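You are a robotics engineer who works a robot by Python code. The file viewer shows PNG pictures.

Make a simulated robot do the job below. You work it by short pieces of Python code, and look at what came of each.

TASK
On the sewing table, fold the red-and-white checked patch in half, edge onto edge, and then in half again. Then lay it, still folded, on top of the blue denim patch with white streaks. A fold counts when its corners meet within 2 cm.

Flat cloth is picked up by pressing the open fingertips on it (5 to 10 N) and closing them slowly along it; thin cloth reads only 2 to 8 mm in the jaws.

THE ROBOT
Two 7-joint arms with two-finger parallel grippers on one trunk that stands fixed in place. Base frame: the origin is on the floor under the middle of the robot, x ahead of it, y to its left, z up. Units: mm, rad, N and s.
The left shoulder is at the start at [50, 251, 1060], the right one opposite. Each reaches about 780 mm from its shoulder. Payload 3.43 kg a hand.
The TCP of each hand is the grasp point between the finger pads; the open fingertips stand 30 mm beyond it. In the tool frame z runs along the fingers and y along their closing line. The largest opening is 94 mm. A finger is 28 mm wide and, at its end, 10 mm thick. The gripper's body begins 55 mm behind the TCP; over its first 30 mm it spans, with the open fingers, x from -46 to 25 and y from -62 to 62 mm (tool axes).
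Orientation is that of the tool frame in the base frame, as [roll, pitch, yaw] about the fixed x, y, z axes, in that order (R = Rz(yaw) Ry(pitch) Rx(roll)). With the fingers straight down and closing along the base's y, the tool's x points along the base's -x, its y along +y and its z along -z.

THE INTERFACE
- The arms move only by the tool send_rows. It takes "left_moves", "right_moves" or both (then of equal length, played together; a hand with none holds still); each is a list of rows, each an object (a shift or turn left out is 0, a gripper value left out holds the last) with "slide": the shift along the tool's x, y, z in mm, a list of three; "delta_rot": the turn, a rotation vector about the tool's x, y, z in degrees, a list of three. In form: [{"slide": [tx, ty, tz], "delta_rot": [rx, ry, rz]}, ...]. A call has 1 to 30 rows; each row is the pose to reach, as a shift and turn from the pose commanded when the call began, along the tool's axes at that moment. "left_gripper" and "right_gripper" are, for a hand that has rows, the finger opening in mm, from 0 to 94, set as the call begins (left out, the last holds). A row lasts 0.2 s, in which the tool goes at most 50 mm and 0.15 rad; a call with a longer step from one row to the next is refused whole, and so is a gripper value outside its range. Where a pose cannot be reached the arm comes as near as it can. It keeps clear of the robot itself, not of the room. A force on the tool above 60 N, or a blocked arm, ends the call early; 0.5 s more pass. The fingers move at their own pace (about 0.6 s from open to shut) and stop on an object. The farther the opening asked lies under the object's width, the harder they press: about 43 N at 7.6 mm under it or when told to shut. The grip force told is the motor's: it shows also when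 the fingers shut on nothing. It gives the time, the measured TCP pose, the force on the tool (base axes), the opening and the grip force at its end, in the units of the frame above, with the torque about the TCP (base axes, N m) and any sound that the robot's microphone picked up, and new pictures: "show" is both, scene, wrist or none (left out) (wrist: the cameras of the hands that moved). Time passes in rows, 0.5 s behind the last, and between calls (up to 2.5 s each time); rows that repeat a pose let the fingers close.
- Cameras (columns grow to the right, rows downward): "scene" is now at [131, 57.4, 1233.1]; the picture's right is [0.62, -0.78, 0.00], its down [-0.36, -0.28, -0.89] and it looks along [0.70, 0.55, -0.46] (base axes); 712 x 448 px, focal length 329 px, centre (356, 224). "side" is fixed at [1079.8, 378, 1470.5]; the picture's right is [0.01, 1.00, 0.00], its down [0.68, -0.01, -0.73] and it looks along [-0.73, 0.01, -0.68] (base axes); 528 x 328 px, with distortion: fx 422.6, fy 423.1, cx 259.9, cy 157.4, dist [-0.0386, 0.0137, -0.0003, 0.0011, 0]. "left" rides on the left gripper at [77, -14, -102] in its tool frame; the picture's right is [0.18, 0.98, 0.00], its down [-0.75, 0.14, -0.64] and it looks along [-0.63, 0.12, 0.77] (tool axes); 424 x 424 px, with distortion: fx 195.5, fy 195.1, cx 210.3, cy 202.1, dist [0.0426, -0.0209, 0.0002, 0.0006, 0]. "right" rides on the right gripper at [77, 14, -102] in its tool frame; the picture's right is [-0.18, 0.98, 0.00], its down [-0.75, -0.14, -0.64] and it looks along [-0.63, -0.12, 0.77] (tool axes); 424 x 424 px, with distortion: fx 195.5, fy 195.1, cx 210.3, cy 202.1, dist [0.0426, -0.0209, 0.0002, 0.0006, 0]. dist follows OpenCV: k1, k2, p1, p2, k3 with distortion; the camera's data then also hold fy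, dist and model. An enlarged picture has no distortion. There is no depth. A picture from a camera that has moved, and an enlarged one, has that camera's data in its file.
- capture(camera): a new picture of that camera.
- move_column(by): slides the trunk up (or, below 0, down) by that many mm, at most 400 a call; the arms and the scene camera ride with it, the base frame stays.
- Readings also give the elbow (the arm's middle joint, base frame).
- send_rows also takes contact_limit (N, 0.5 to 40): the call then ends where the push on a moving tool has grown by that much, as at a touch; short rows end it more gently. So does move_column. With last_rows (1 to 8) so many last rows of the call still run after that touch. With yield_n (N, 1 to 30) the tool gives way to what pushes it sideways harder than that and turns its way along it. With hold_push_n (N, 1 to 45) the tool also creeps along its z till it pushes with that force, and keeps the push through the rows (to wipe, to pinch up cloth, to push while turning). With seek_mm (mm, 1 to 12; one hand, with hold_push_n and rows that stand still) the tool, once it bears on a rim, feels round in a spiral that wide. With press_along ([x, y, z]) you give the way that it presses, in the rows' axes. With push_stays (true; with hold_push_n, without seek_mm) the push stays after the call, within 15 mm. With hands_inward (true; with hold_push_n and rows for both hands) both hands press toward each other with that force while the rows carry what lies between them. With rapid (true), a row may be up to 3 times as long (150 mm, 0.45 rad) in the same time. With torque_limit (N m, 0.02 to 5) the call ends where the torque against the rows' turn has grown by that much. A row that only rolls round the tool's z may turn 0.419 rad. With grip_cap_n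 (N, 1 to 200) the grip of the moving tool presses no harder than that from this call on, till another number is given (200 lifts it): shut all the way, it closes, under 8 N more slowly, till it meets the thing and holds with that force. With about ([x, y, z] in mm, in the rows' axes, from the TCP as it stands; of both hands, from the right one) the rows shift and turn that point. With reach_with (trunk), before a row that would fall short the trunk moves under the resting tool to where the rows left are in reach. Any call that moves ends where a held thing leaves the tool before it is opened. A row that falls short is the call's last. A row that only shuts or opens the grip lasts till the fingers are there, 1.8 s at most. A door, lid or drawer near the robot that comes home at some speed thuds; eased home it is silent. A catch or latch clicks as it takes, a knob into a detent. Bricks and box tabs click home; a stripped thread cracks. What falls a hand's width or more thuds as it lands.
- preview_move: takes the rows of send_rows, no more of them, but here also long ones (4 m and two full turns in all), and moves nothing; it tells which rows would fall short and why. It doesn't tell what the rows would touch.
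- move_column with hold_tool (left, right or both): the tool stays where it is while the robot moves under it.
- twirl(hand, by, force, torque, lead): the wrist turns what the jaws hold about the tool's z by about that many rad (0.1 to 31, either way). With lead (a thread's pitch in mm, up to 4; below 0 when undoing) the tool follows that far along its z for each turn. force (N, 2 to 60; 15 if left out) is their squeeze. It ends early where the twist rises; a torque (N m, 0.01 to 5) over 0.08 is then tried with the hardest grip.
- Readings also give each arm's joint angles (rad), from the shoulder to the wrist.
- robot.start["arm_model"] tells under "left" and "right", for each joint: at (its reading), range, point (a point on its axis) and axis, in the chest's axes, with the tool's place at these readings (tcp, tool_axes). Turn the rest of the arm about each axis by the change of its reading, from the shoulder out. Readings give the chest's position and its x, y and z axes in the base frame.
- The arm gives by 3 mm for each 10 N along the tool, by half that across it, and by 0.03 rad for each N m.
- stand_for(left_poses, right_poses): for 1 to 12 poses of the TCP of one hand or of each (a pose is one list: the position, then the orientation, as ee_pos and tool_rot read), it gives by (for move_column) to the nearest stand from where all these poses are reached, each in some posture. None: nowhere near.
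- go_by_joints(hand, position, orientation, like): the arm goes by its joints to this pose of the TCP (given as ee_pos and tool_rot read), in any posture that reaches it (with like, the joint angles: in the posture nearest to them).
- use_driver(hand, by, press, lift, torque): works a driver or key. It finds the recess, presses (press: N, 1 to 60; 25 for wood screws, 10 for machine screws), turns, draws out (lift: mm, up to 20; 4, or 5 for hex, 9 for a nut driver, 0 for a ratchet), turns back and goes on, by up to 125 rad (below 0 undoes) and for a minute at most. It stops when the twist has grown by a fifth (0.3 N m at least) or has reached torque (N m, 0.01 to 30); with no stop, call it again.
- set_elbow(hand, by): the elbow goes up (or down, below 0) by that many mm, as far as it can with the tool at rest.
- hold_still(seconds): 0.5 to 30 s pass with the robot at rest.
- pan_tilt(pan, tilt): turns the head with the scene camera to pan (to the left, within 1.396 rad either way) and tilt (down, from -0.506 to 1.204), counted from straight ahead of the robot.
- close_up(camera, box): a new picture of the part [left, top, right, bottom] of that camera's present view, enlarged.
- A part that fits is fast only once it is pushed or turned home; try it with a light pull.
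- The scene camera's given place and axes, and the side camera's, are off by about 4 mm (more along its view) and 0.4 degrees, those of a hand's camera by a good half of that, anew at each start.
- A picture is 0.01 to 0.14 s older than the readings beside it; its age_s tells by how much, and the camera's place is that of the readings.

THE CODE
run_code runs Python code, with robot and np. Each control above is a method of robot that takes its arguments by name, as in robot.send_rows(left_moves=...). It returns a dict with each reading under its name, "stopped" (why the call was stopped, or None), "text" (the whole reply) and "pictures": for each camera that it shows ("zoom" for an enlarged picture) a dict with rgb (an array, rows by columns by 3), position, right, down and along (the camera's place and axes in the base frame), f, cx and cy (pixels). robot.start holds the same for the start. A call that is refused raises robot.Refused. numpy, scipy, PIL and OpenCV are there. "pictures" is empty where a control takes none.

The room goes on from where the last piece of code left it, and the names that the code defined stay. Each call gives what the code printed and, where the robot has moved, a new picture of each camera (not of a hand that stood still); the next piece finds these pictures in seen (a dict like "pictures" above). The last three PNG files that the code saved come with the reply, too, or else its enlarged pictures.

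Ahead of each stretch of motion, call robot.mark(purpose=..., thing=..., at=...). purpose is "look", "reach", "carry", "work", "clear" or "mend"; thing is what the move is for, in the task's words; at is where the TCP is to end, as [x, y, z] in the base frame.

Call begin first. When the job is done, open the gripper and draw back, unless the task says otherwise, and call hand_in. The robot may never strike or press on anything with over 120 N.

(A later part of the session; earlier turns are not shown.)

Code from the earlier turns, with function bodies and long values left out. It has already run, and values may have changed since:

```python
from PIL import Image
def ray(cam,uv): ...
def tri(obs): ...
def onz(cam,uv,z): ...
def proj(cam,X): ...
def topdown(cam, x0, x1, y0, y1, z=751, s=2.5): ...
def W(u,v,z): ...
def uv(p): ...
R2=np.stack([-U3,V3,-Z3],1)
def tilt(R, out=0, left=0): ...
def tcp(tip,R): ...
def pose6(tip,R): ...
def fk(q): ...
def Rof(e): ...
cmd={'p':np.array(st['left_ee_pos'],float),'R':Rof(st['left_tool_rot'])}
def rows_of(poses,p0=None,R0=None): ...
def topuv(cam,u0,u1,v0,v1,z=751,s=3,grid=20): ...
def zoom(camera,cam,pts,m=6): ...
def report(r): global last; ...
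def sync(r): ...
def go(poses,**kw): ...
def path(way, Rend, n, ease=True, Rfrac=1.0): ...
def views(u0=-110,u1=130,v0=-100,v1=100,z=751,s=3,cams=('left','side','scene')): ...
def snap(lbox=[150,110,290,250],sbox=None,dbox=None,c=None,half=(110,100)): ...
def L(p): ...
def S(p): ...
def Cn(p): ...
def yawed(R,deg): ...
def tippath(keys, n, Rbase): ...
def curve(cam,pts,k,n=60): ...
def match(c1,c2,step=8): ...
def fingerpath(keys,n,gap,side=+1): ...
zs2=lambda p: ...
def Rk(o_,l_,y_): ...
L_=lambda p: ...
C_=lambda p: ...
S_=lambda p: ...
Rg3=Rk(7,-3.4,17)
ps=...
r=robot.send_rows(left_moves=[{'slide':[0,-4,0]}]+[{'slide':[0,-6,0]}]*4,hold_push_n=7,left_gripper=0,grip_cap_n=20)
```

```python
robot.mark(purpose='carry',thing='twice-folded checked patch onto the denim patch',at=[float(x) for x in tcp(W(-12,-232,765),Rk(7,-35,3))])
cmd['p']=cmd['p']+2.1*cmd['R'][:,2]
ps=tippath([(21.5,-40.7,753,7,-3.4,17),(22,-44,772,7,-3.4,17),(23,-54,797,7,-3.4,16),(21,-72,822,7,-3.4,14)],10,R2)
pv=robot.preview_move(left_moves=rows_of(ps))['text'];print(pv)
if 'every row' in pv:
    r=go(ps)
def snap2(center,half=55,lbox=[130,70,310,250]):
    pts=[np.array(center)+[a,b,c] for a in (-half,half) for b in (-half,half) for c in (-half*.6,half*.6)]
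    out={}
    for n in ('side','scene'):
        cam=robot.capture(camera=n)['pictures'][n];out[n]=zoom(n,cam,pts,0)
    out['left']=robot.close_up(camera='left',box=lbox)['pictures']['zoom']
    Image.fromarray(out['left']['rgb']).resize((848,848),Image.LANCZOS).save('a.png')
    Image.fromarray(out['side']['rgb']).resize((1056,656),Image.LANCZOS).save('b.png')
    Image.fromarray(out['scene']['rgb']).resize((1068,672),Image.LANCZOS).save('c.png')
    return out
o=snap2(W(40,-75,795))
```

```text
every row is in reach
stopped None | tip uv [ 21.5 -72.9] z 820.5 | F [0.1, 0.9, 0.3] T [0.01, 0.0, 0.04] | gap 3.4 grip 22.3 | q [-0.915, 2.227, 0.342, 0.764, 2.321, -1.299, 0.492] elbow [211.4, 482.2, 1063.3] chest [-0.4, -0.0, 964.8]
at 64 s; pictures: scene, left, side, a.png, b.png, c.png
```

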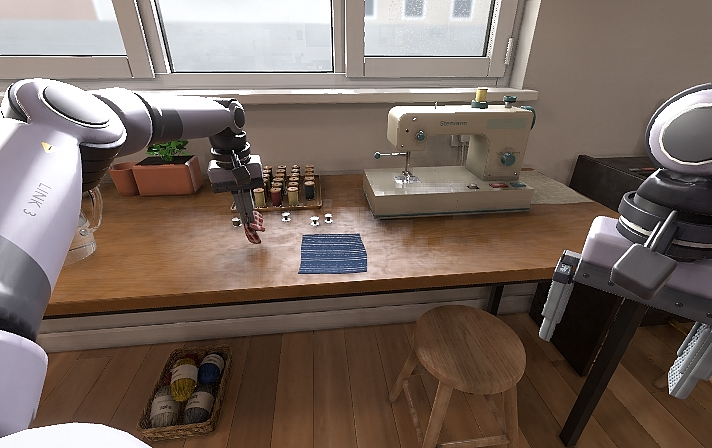

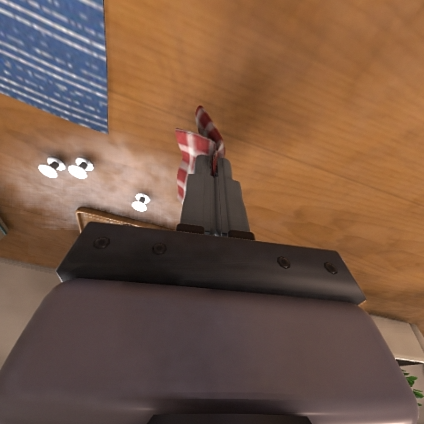

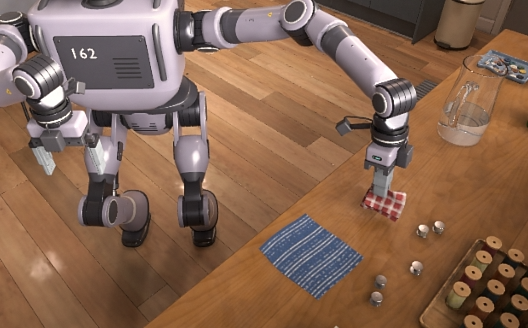

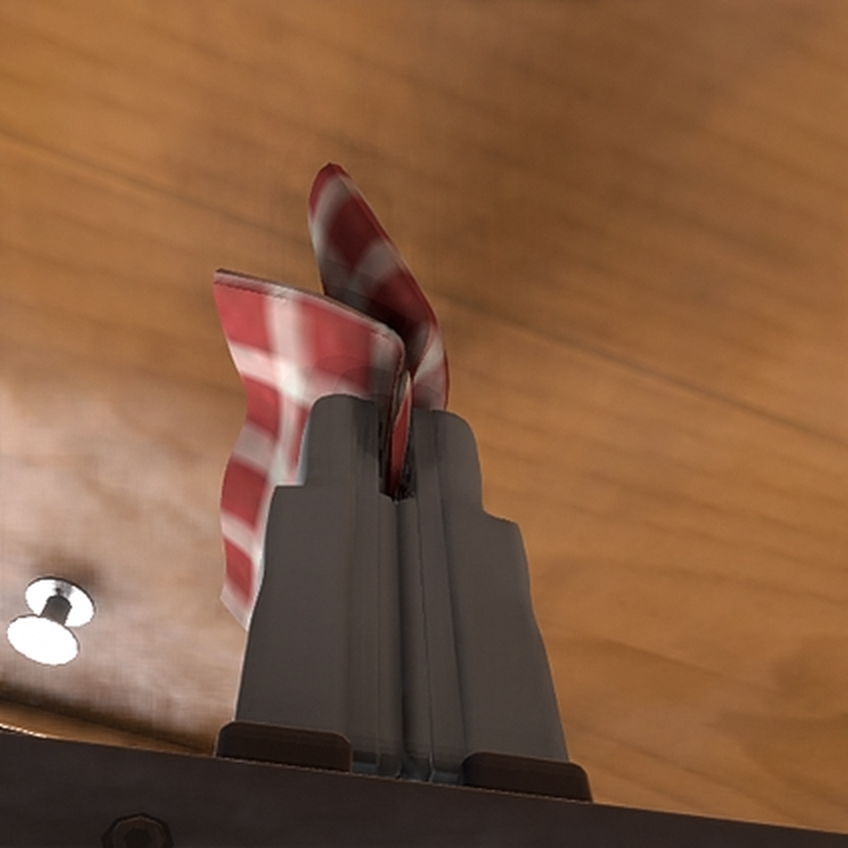

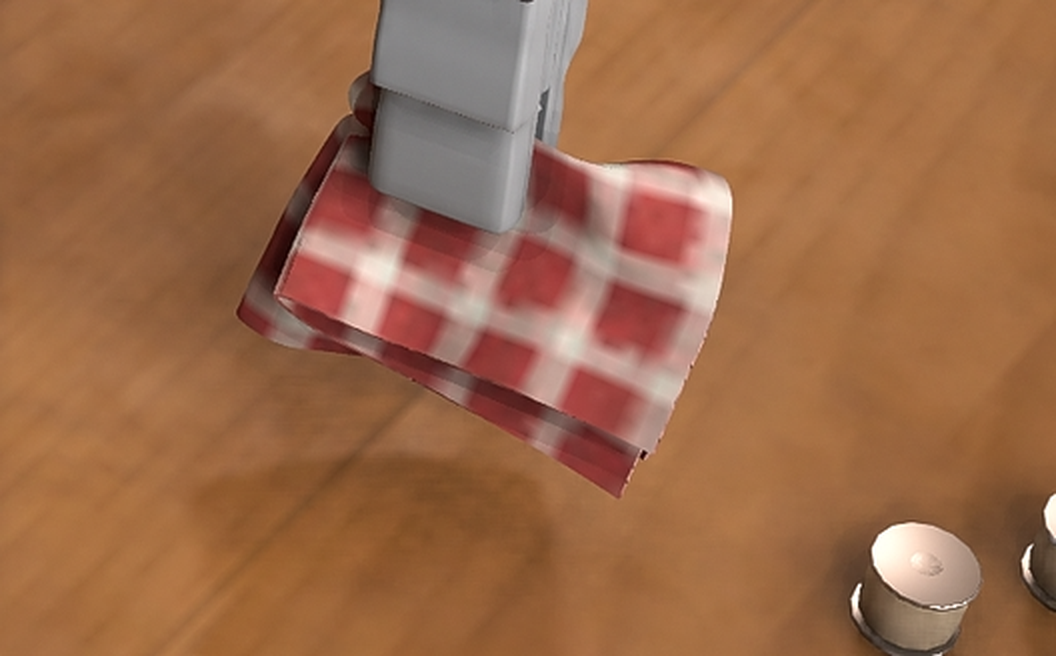

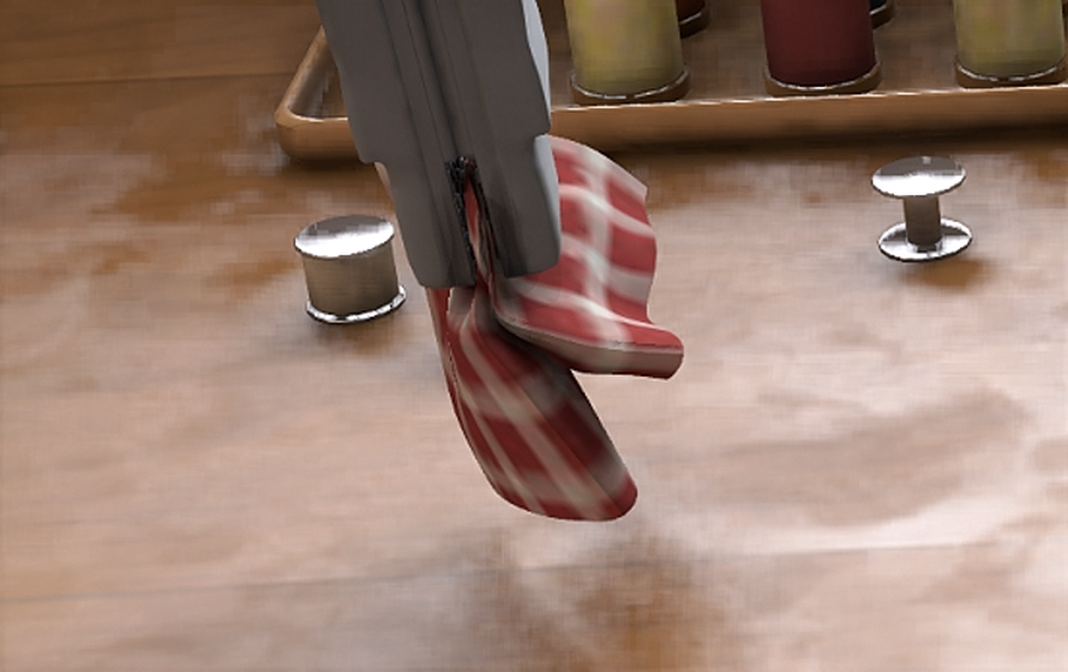

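```python
cl,cs_,cc_=o['left'],o['side'],o['scene']
L_=lambda p:L((p[0],p[1]-15.5)); C_=lambda p:Cn((p[0]+15,p[1]-8)); S_=lambda p:S((p[0],p[1]+2))
for n,ob in {'D':[C_((647,190)),S_((652,454))],'E':[L_((215,270)),C_((683,360)),S_((277,296))],'creaseR':[L_((328,163)),C_((590,515)),S_((238,316))]}.items():
    X,e=tri(ob);print(n,uv(X),X[2].round(1),e)
sync(last)
keys=[(21.5,-73,820.5,7,-3.4,14),(12,-140,832,7,-11,11),(-4,-215,831,7,-21,7),(-14,-262,818,7,-29,5),(-15,-270,803,7,-32,5)]
ps=tippath(keys,14,R2)
ps2=tippath([(-15,-270,803,7,-32,5),(-15,-262,783,7,-35,5),(-15,-247,763,7,-38,5)],6,R2)
pv=robot.preview_move(left_moves=rows_of(ps+ps2))['text'];print(pv)
if 'every row' in pv:
    r=go(ps)
    o=snap2(W(0,-265,775),half=65,lbox=[110,50,330,270])
```

```text
D [ 81.1 -87.5] 804.1 [0.2, 0.2]
E [   9.9 -109.6] 802.6 [0.4, 0.7, 0.3]
creaseR [ -4.  -96.4] 776.8 [2.2, 3.5, 1.6]
every row is in reach
stopped None | tip uv [ -13.3 -270.7] z 803.9 | F [0.1, -0.2, 0.3] T [0.04, 0.01, 0.01] | gap 3.4 grip 21.7 | q [-0.956, 2.182, 0.564, 1.145, 2.52, -0.866, 0.546] elbow [206.4, 488.4, 1054.3] chest [-0.4, -0.1, 964.3]
at 68 s; pictures: scene, left, side, a.png, b.png, c.png
```

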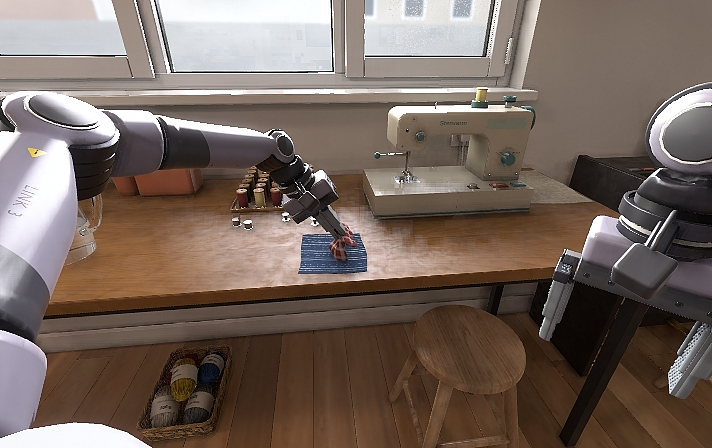

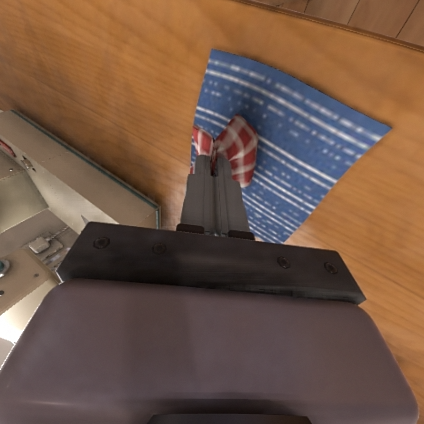

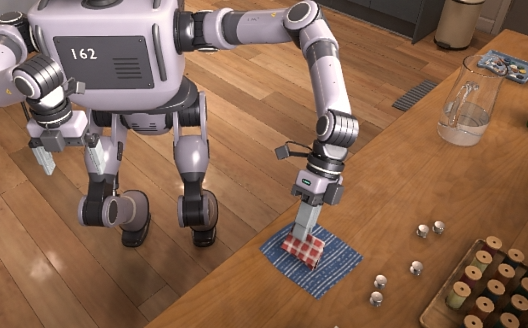

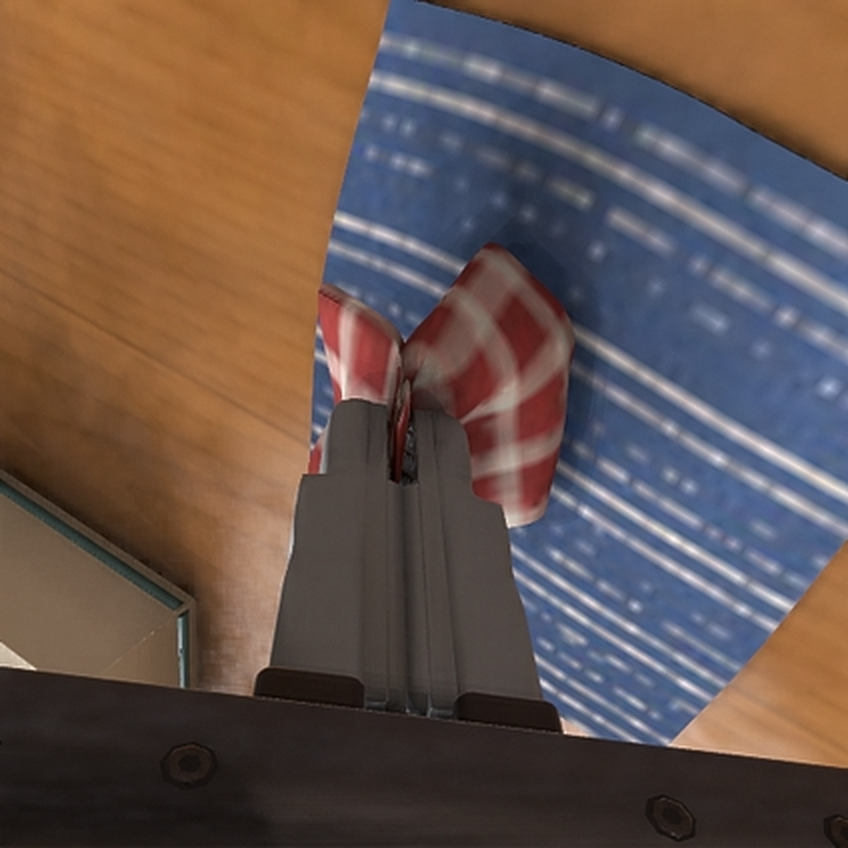

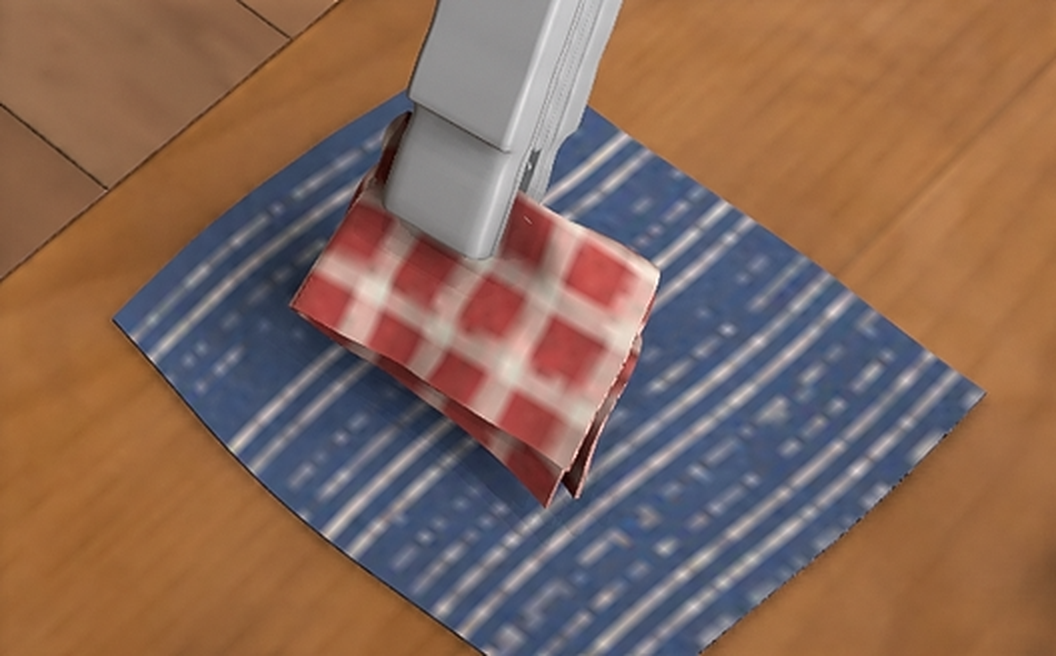

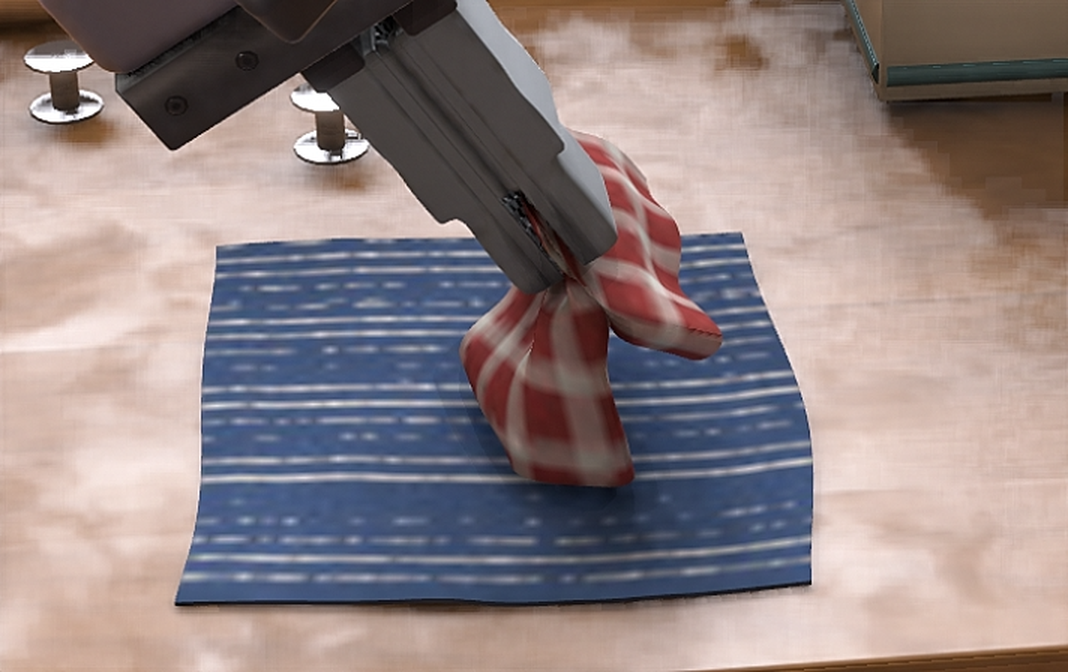

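```python
cl,cs_,cc_=o['left'],o['side'],o['scene']
R=Rof(last['left_tool_rot']);p=np.array(last['left_ee_pos'])
for y_ in (1.7,-1.7):
    X=p+R@[14,y_,30];print('finger corner',uv(X),X[2].round(1),proj(cl,X)*2,proj(cs_,X)*2,proj(cc_,X)*1.5)
L_=lambda p:L((p[0],p[1]-13)); C_=lambda p:Cn((p[0]+10,p[1]-6)); S_=lambda p:S((p[0],p[1]+2))
for n,ob in {'E':[L_((320,290)),C_((721,340)),S_((290,306))],'creaseR':[L_((490,243)),C_((625,483))],'bulge':[L_((574,335)),C_((517,474))],'far':[L_((545,515)),C_((460,350))],'farS':[L_((545,515)),S_((640,345))],'D':[S_((567,470)),C_((648,185))]}.items():
    X,e=tri(ob);print(n,uv(X),X[2].round(1),e)
for z in (752,760,770): print(z,'low corner',uv(onz(*S_((577,498)),z)),'A',uv(onz(*S_((548,508)),z)))
zS=robot.close_up(camera='side',box=[300,242,340,278])['pictures']['zoom']
Image.fromarray(zS['rgb']).resize((1056,656),Image.LANCZOS).save('b.png')
zC=robot.close_up(camera='scene',box=[320,228,366,266])['pictures']['zoom']
Image.fromarray(zC['rgb']).resize((1068,672),Image.LANCZOS).save('c.png')
zL=robot.close_up(camera='left',box=[190,108,275,193])['pictures']['zoom']
Image.fromarray(zL['rgb']).resize((848,848),Image.LANCZOS).save('a.png')
```

```text
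finger corner [ -27.2 -271.4] 801.5 [[409.7 399.6]] [[412.7 199.3]] [[568.9 269.2]]
finger corner [ -26.9 -274.3] 803.3 [[392.  396.6]] [[405.1 201.6]] [[581.5 261.5]]
E [ -30.1 -306.8] 786.0 [1.4, 1.3, 0.7]
creaseR [ -41.2 -285.5] 754.5 [0.3, 0.3]
bulge [ -31.2 -260.5] 750.9 [0.2, 0.2]
far [   7.4 -245.3] 761.1 [0.8, 0.8]
farS [  15.1 -240.3] 756.2 [6.1, 6.1]
D [  42.9 -290.9] 787.9 [1.2, 1.2]
752 low corner [  35.7 -274.3] A [  33.1 -281.4]
760 low corner [  38.7 -278.4] A [  36.3 -285.5]
770 low corner [  42.6 -283.6] A [  40.1 -290.6]
at 69 s; pictures: b.png, c.png, a.png
```

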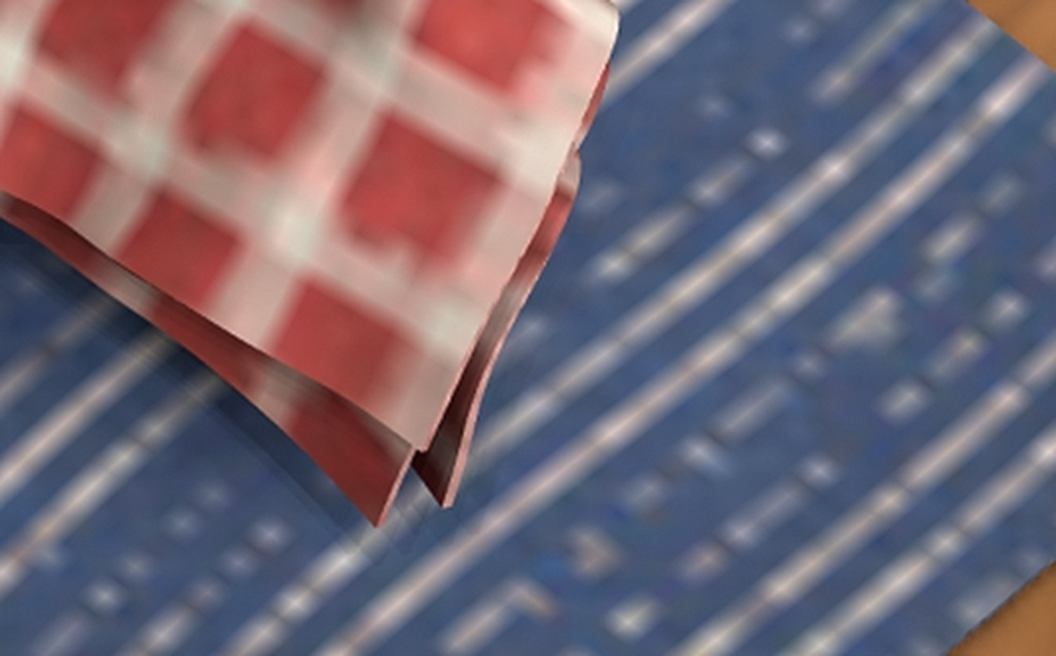

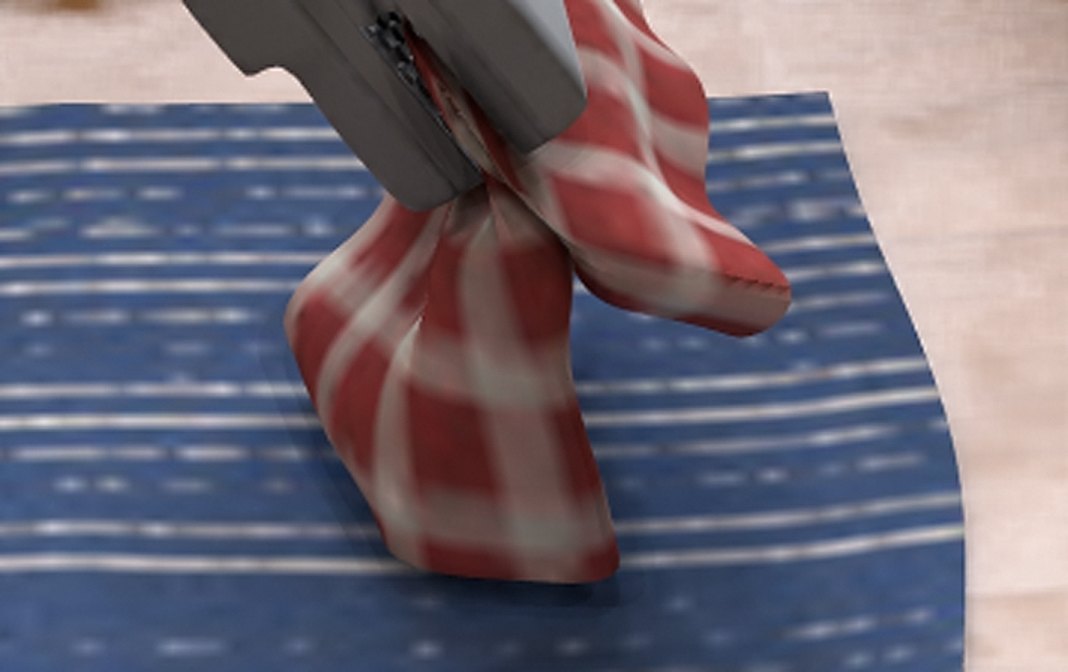

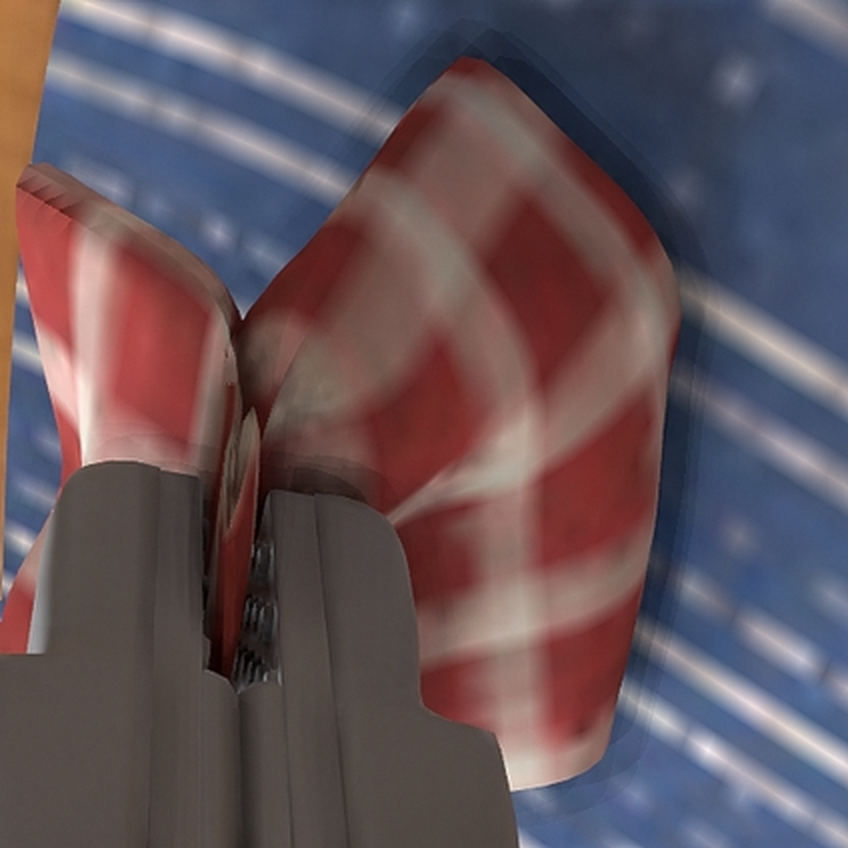

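```python
robot.mark(purpose='mend',thing='lowest layer of the checked patch, caught on the denim',at=[float(x) for x in tcp(W(-13,-284,824),Rk(7,-35,5))])
ps=tippath([(-15,-270,803,7,-32,5),(-14,-272,817,7,-33,5),(-13,-284,824,7,-35,5)],4,R2)
pv=robot.preview_move(left_moves=rows_of(ps))['text'];print(pv)
if 'every row' in pv:
    r=go(ps)
    o=snap2(W(0,-280,785),half=55,lbox=[150,80,290,220])
```

```text
every row is in reach
stopped None | tip uv [ -13.5 -284. ] z 823.3 | F [0.1, -0.7, -0.3] T [0.03, 0.03, -0.03] | gap 3.4 grip 21.6 | q [-0.949, 2.185, 0.599, 1.131, 2.55, -0.88, 0.548] elbow [207.2, 488.9, 1056.6] chest [-0.4, 0.1, 964.3]
at 70 s; pictures: scene, left, side, a.png, b.png, c.png
```

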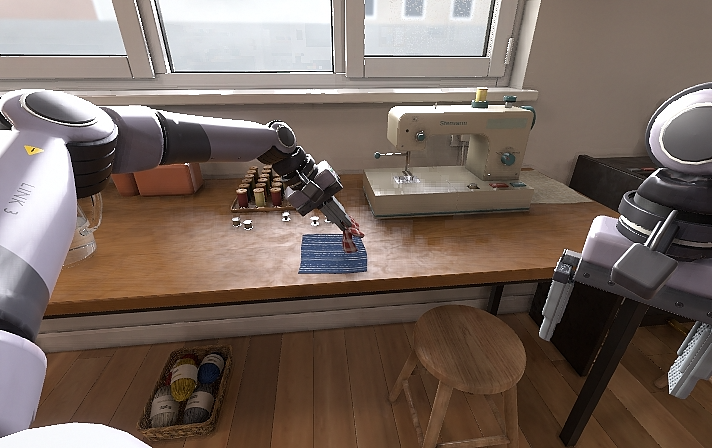

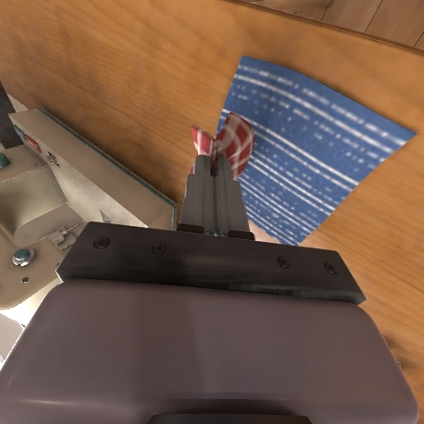

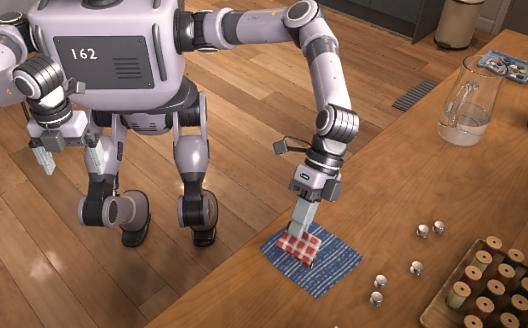

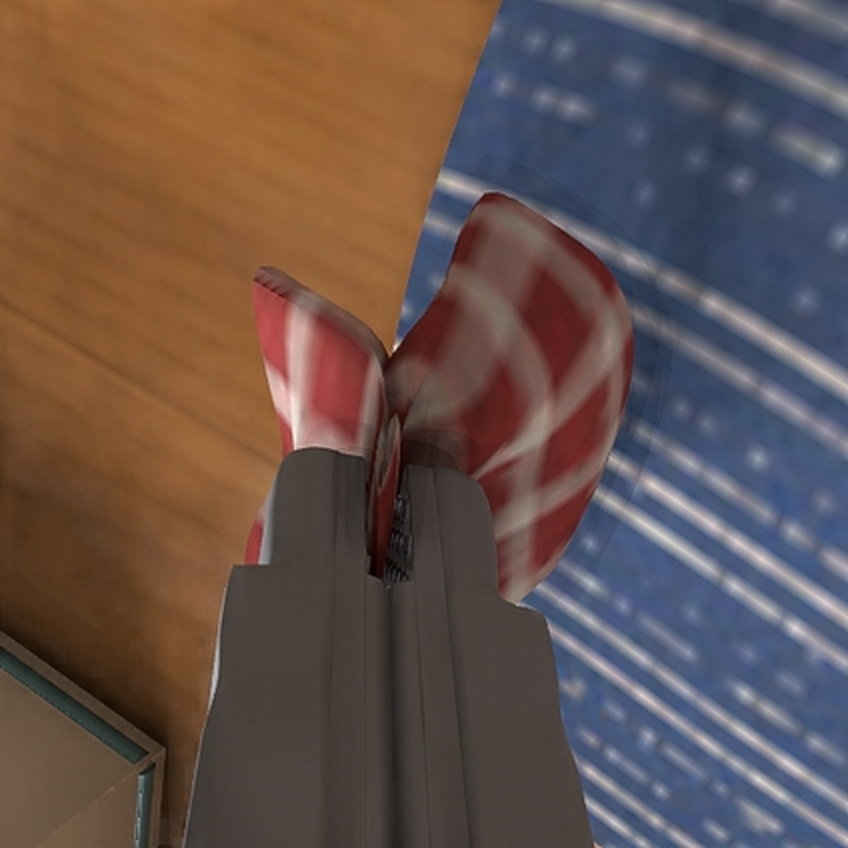

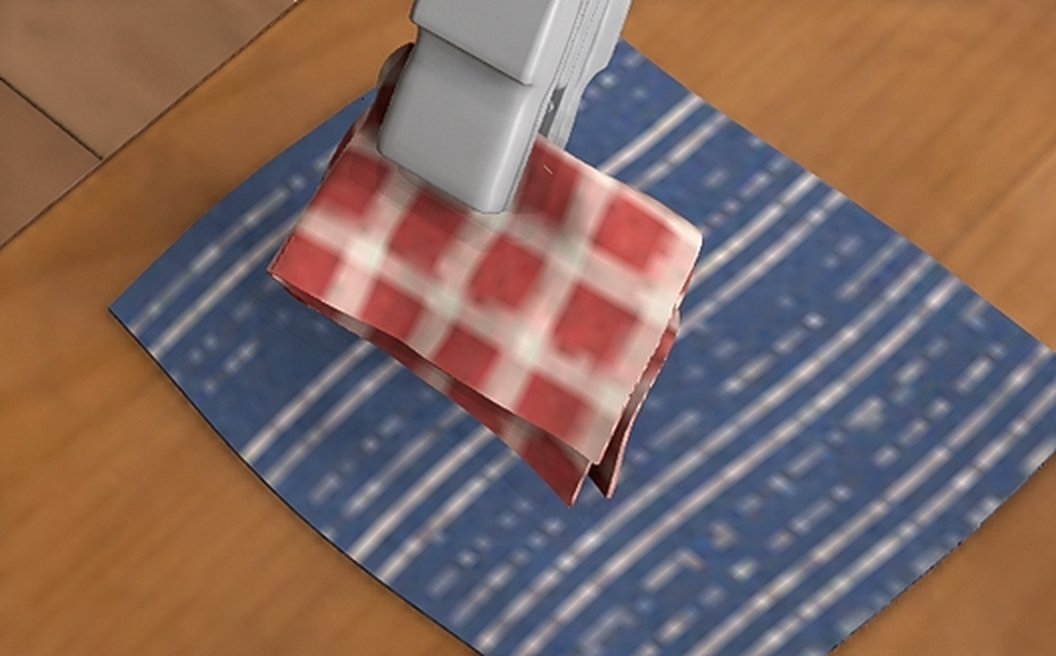

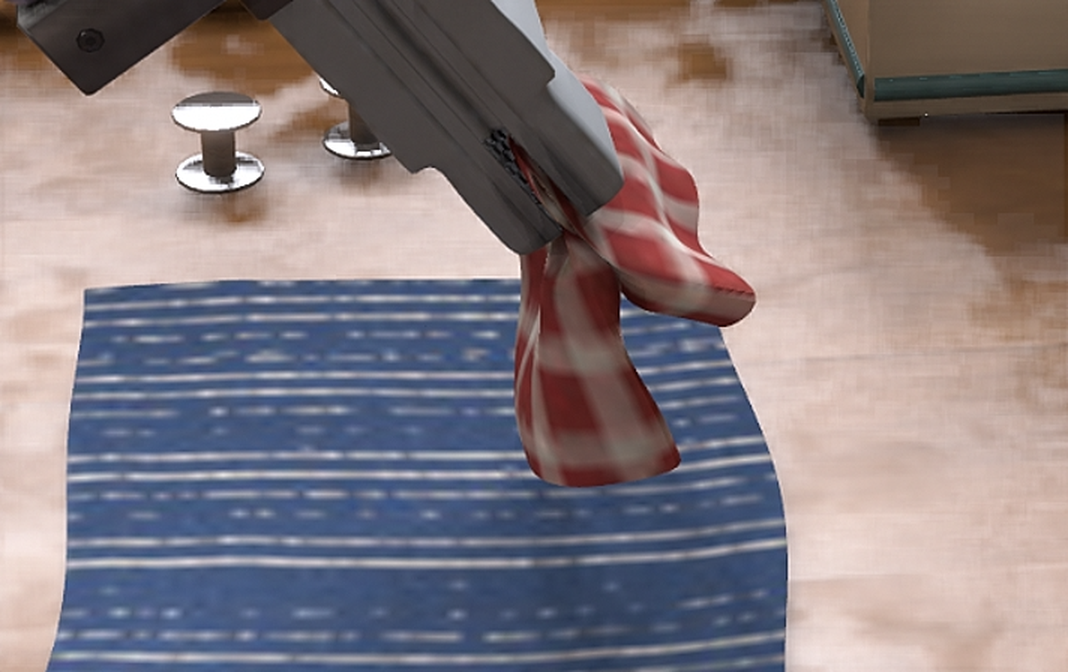

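```python
robot.mark(purpose='carry',thing='twice-folded checked patch onto the denim patch',at=[float(x) for x in tcp(W(-13,-243,764),Rk(7,-40,5))])
ps=tippath([(-13,-284,824,7,-35,5),(-13,-297,821,7,-36,5),(-13,-300,812,7,-37,5),(-13,-290,799,7,-38,5),(-13,-272,784,7,-39,5),(-13,-254,771,7,-40,5)],13,R2)
pv=robot.preview_move(left_moves=rows_of(ps))['text'];print(pv)
if 'every row' in pv:
    r=go(ps)
    o=snap2(W(0,-270,762),half=50,lbox=[140,70,300,230])
```

```text
every row is in reach
stopped None | tip uv [ -12.4 -253.8] z 771.0 | F [-1.0, -0.3, -1.7] T [-0.02, 0.01, -0.01] | gap 3.4 grip 21.4 | q [-1.073, 2.037, 0.668, 1.176, 2.595, -0.777, 0.382] elbow [182.3, 507.9, 1019.5] chest [-0.4, 0.1, 964.3]
at 73 s; pictures: scene, left, side, a.png, b.png, c.png
```

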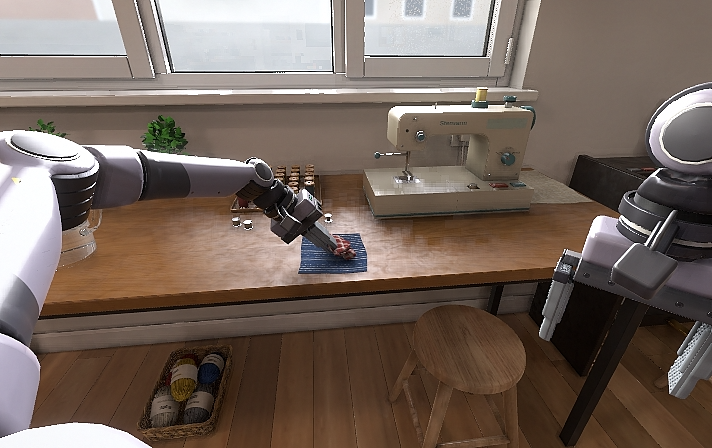

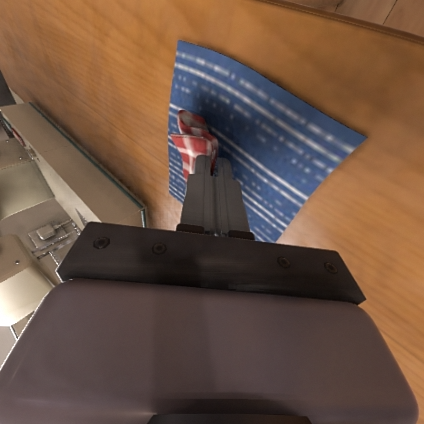

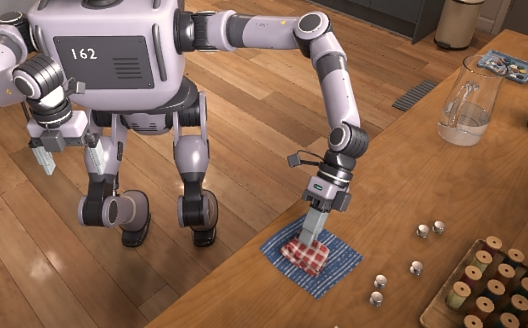

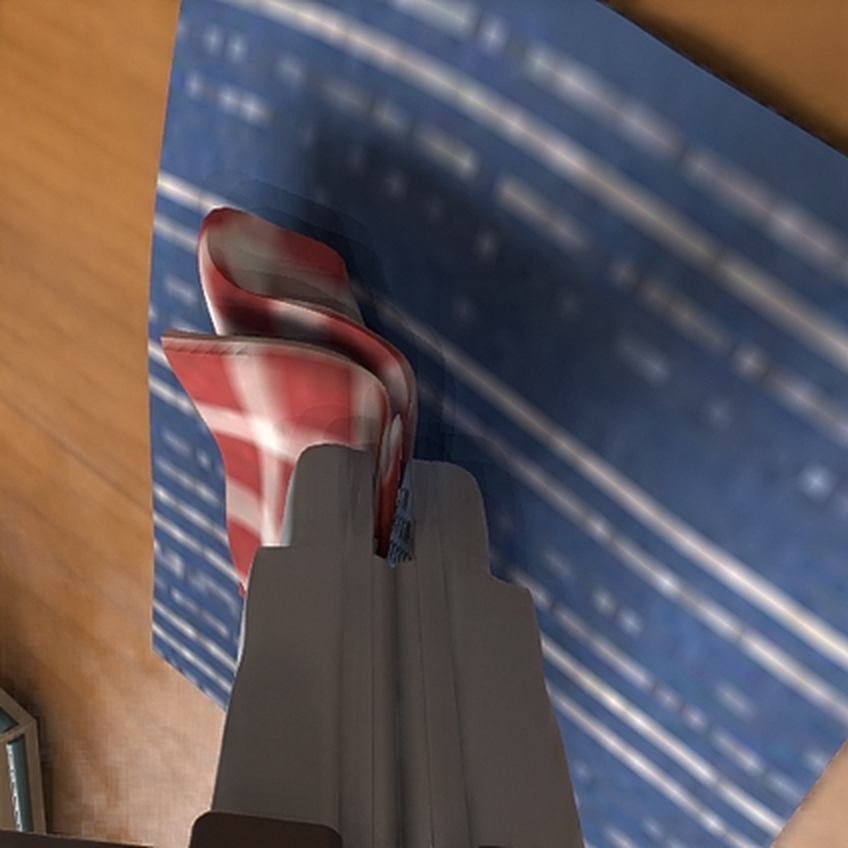

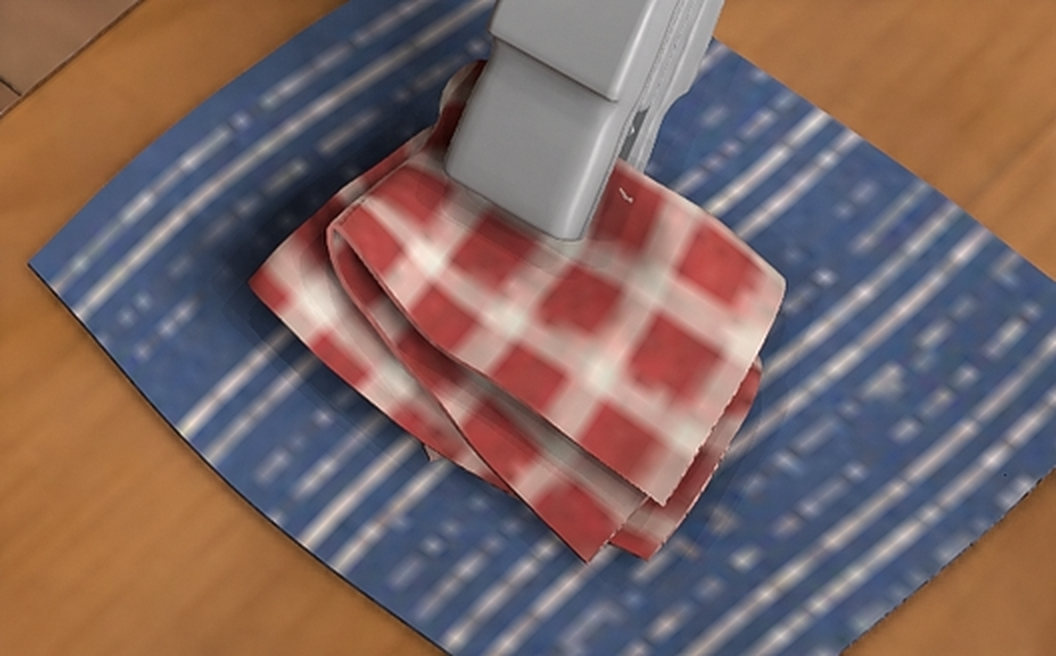

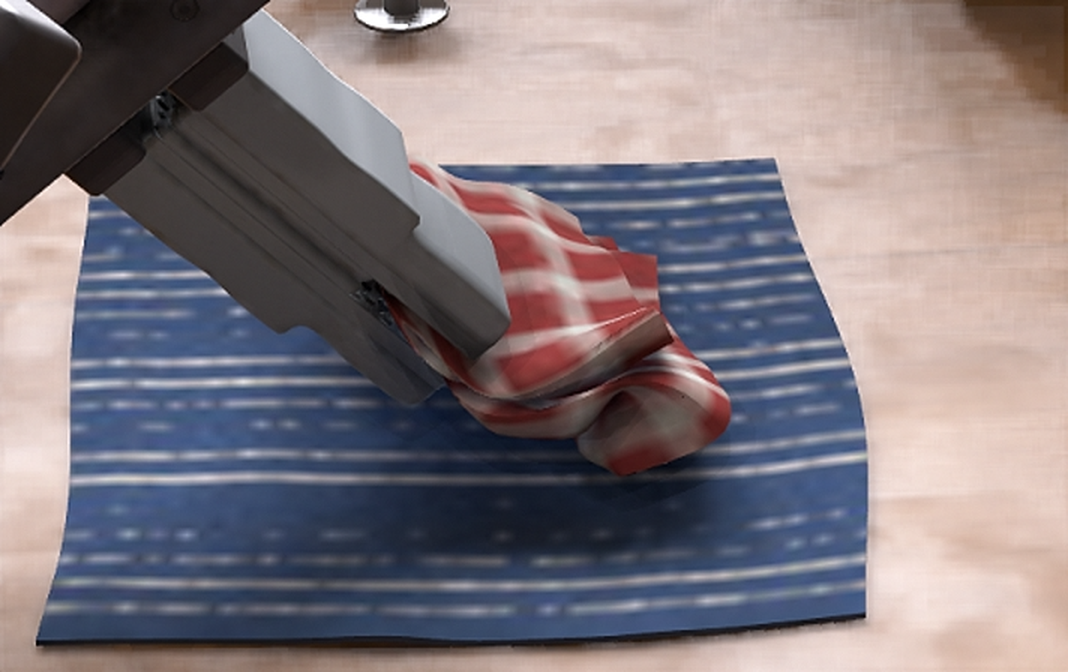

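```python
cl,cs_,cc_=o['left'],o['side'],o['scene']
R=Rof(last['left_tool_rot']);p=np.array(last['left_ee_pos'])
for y_ in (1.7,-1.7):
    X=p+R@[14,y_,30];print('finger corner',uv(X),X[2].round(1),proj(cl,X)*2,proj(cs_,X)*2,proj(cc_,X)*1.5)
L_=lambda p:L((p[0],p[1]-18)); C_=lambda p:Cn((p[0]+12,p[1]-7)); S_=lambda p:S((p[0],p[1]+2))
for n,ob in {'E':[L_((163,334)),C_((665,325)),S_((330,228))],'creaseR':[L_((205,235)),C_((730,410)),S_((250,285))],'foot':[L_((330,248)),C_((620,473))],'knee':[L_((362,325)),C_((578,440))],'A':[S_((588,563)),C_((657,256))],'D':[S_((664,505)),C_((578,222))],'B':[S_((648,560)),C_((612,238))]}.items():
    X,e=tri(ob);print(n,uv(X),X[2].round(1),e)
for z in (752,757): print(z,'C?',uv(onz(*S_((429,461)),z)),'B',uv(onz(*S_((648,560)),z)))
zS=robot.close_up(camera='side',box=[278,240,330,282])['pictures']['zoom']
Image.fromarray(zS['rgb']).resize((1056,656),Image.LANCZOS).save('b.png')
zC=robot.close_up(camera='scene',box=[325,232,362,264])['pictures']['zoom']
Image.fromarray(zC['rgb']).resize((1068,672),Image.LANCZOS).save('c.png')
zL=robot.close_up(camera='left',box=[160,100,232,172])['pictures']['zoom']
Image.fromarray(zL['rgb']).resize((848,848),Image.LANCZOS).save('a.png')
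```

```text
finger corner [ -26.3 -254.8] 768.6 [[405.  427.4]] [[474.  171.3]] [[459.5 366.6]]
finger corner [ -26.1 -257.4] 770.8 [[380.7 423.1]] [[465.7 172.4]] [[473.8 355.2]]
E [ -27.1 -291.8] 780.3 [2.0, 2.2, 1.4]
creaseR [ -33.6 -303. ] 765.4 [3.0, 1.8, 2.1]
foot [ -35.5 -285.5] 753.9 [0.6, 0.6]
knee [ -27.4 -277.4] 754.4 [0.6, 0.6]
A [  41.  -291.6] 753.5 [0.9, 0.9]
D [  43.9 -276.2] 759.8 [1.1, 1.1]
B [  47.6 -283. ] 753.8 [0.8, 0.8]
752 C? [   6.9 -297.1] B [  47.  -281.2]
757 C? [   9.  -299.5] B [  48.9 -283.8]
at 73 s; pictures: b.png, c.png, a.png
```

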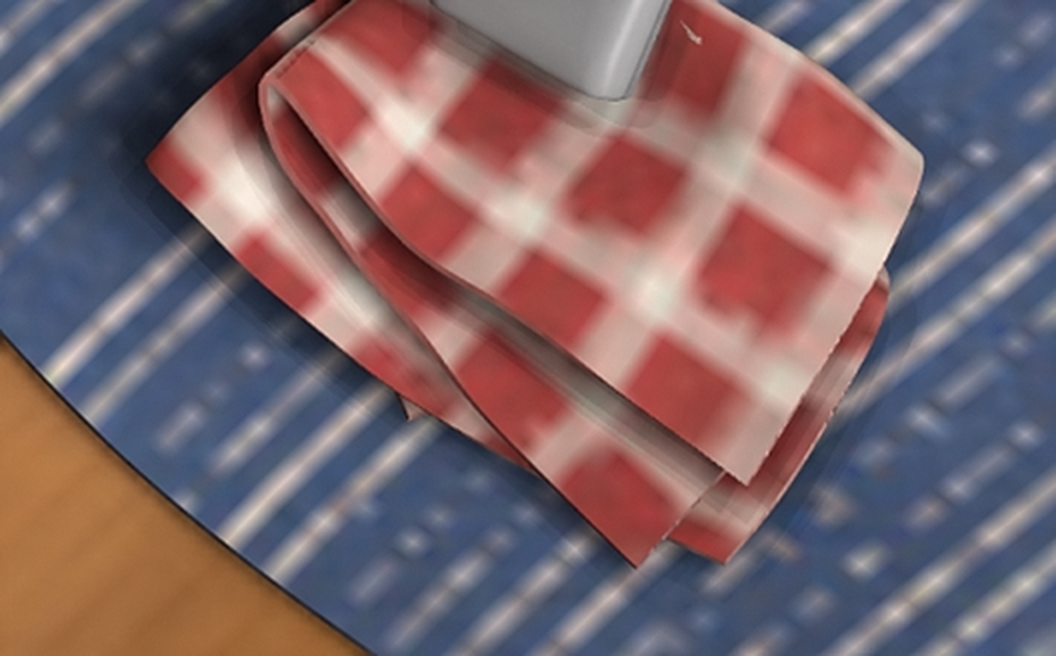

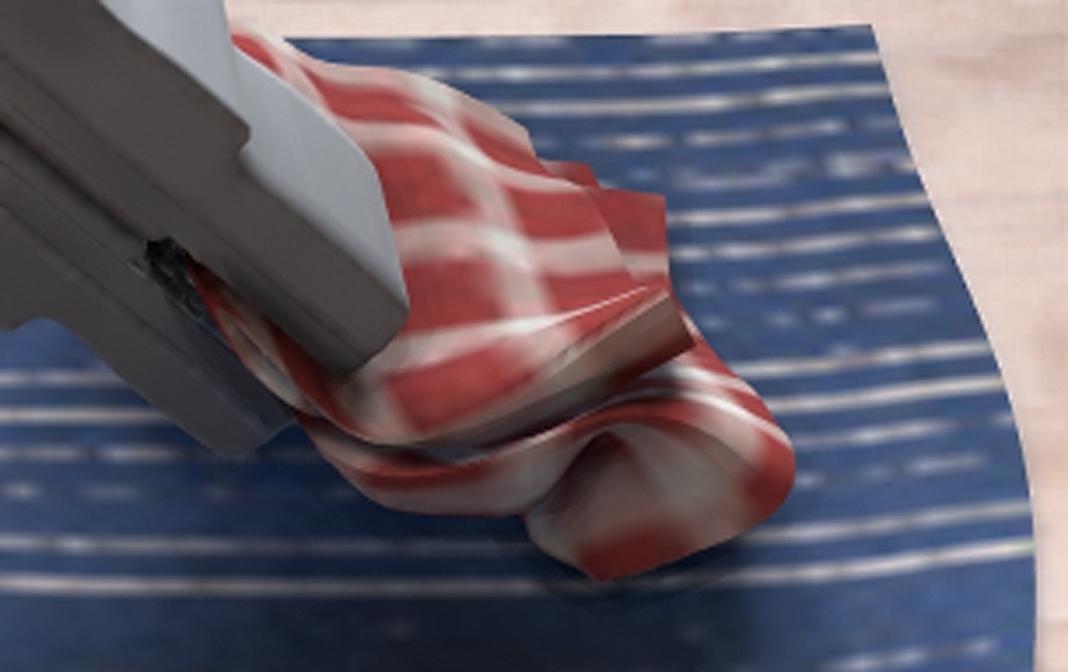

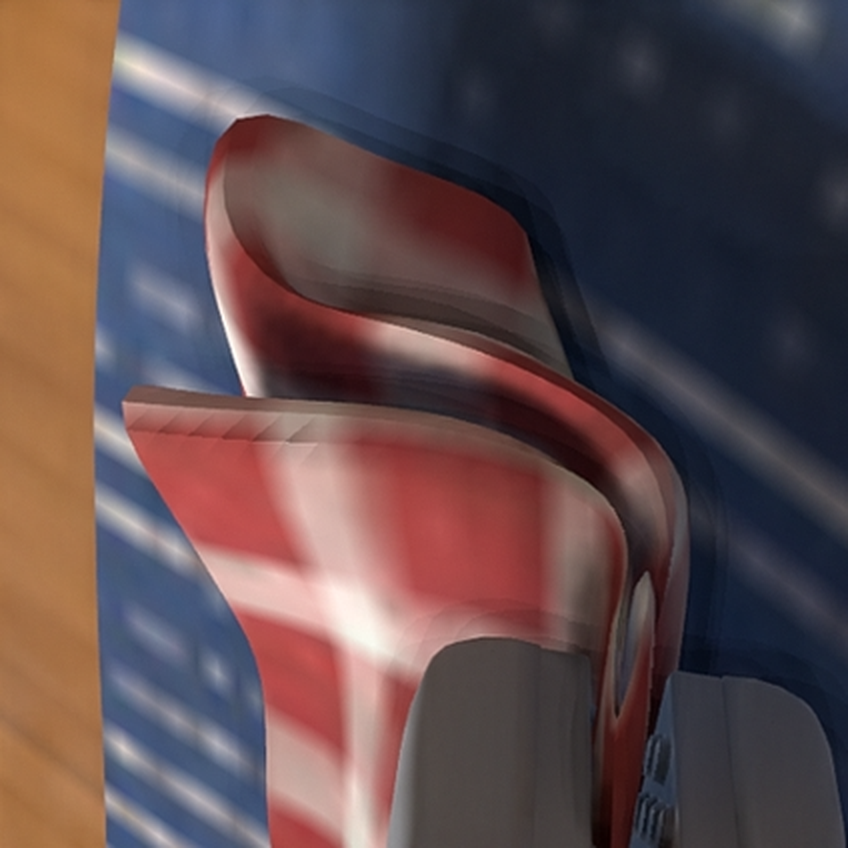

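```python
robot.mark(purpose='mend',thing='bunched lowest layer of the checked patch',at=[float(x) for x in tcp(W(-37,-232,768),Rk(7,-40,5))])
ps=tippath([(-13,-254,771,7,-40,5),(-20,-243,772.5,7,-40,5),(-29,-236,771.5,7,-40,5),(-37,-232,768,7,-40,5)],8,R2)
pv=robot.preview_move(left_moves=rows_of(ps))['text'];print(pv)
if 'every row' in pv:
    r=go(ps)
    o=snap2(W(-20,-252,760),half=45,lbox=[140,70,300,230])
```

```text
every row is in reach
stopped None | tip uv [ -36.4 -233.2] z 768.1 | F [0.9, -0.1, 0.6] T [0.02, 0.03, -0.03] | gap 3.4 grip 22.0 | q [-0.942, 1.925, 0.59, 1.333, 2.477, -0.747, 0.449] elbow [149.7, 524.7, 1019.9] chest [-0.4, -0.0, 964.3]
at 75 s; pictures: scene, left, side, a.png, b.png, c.png
```

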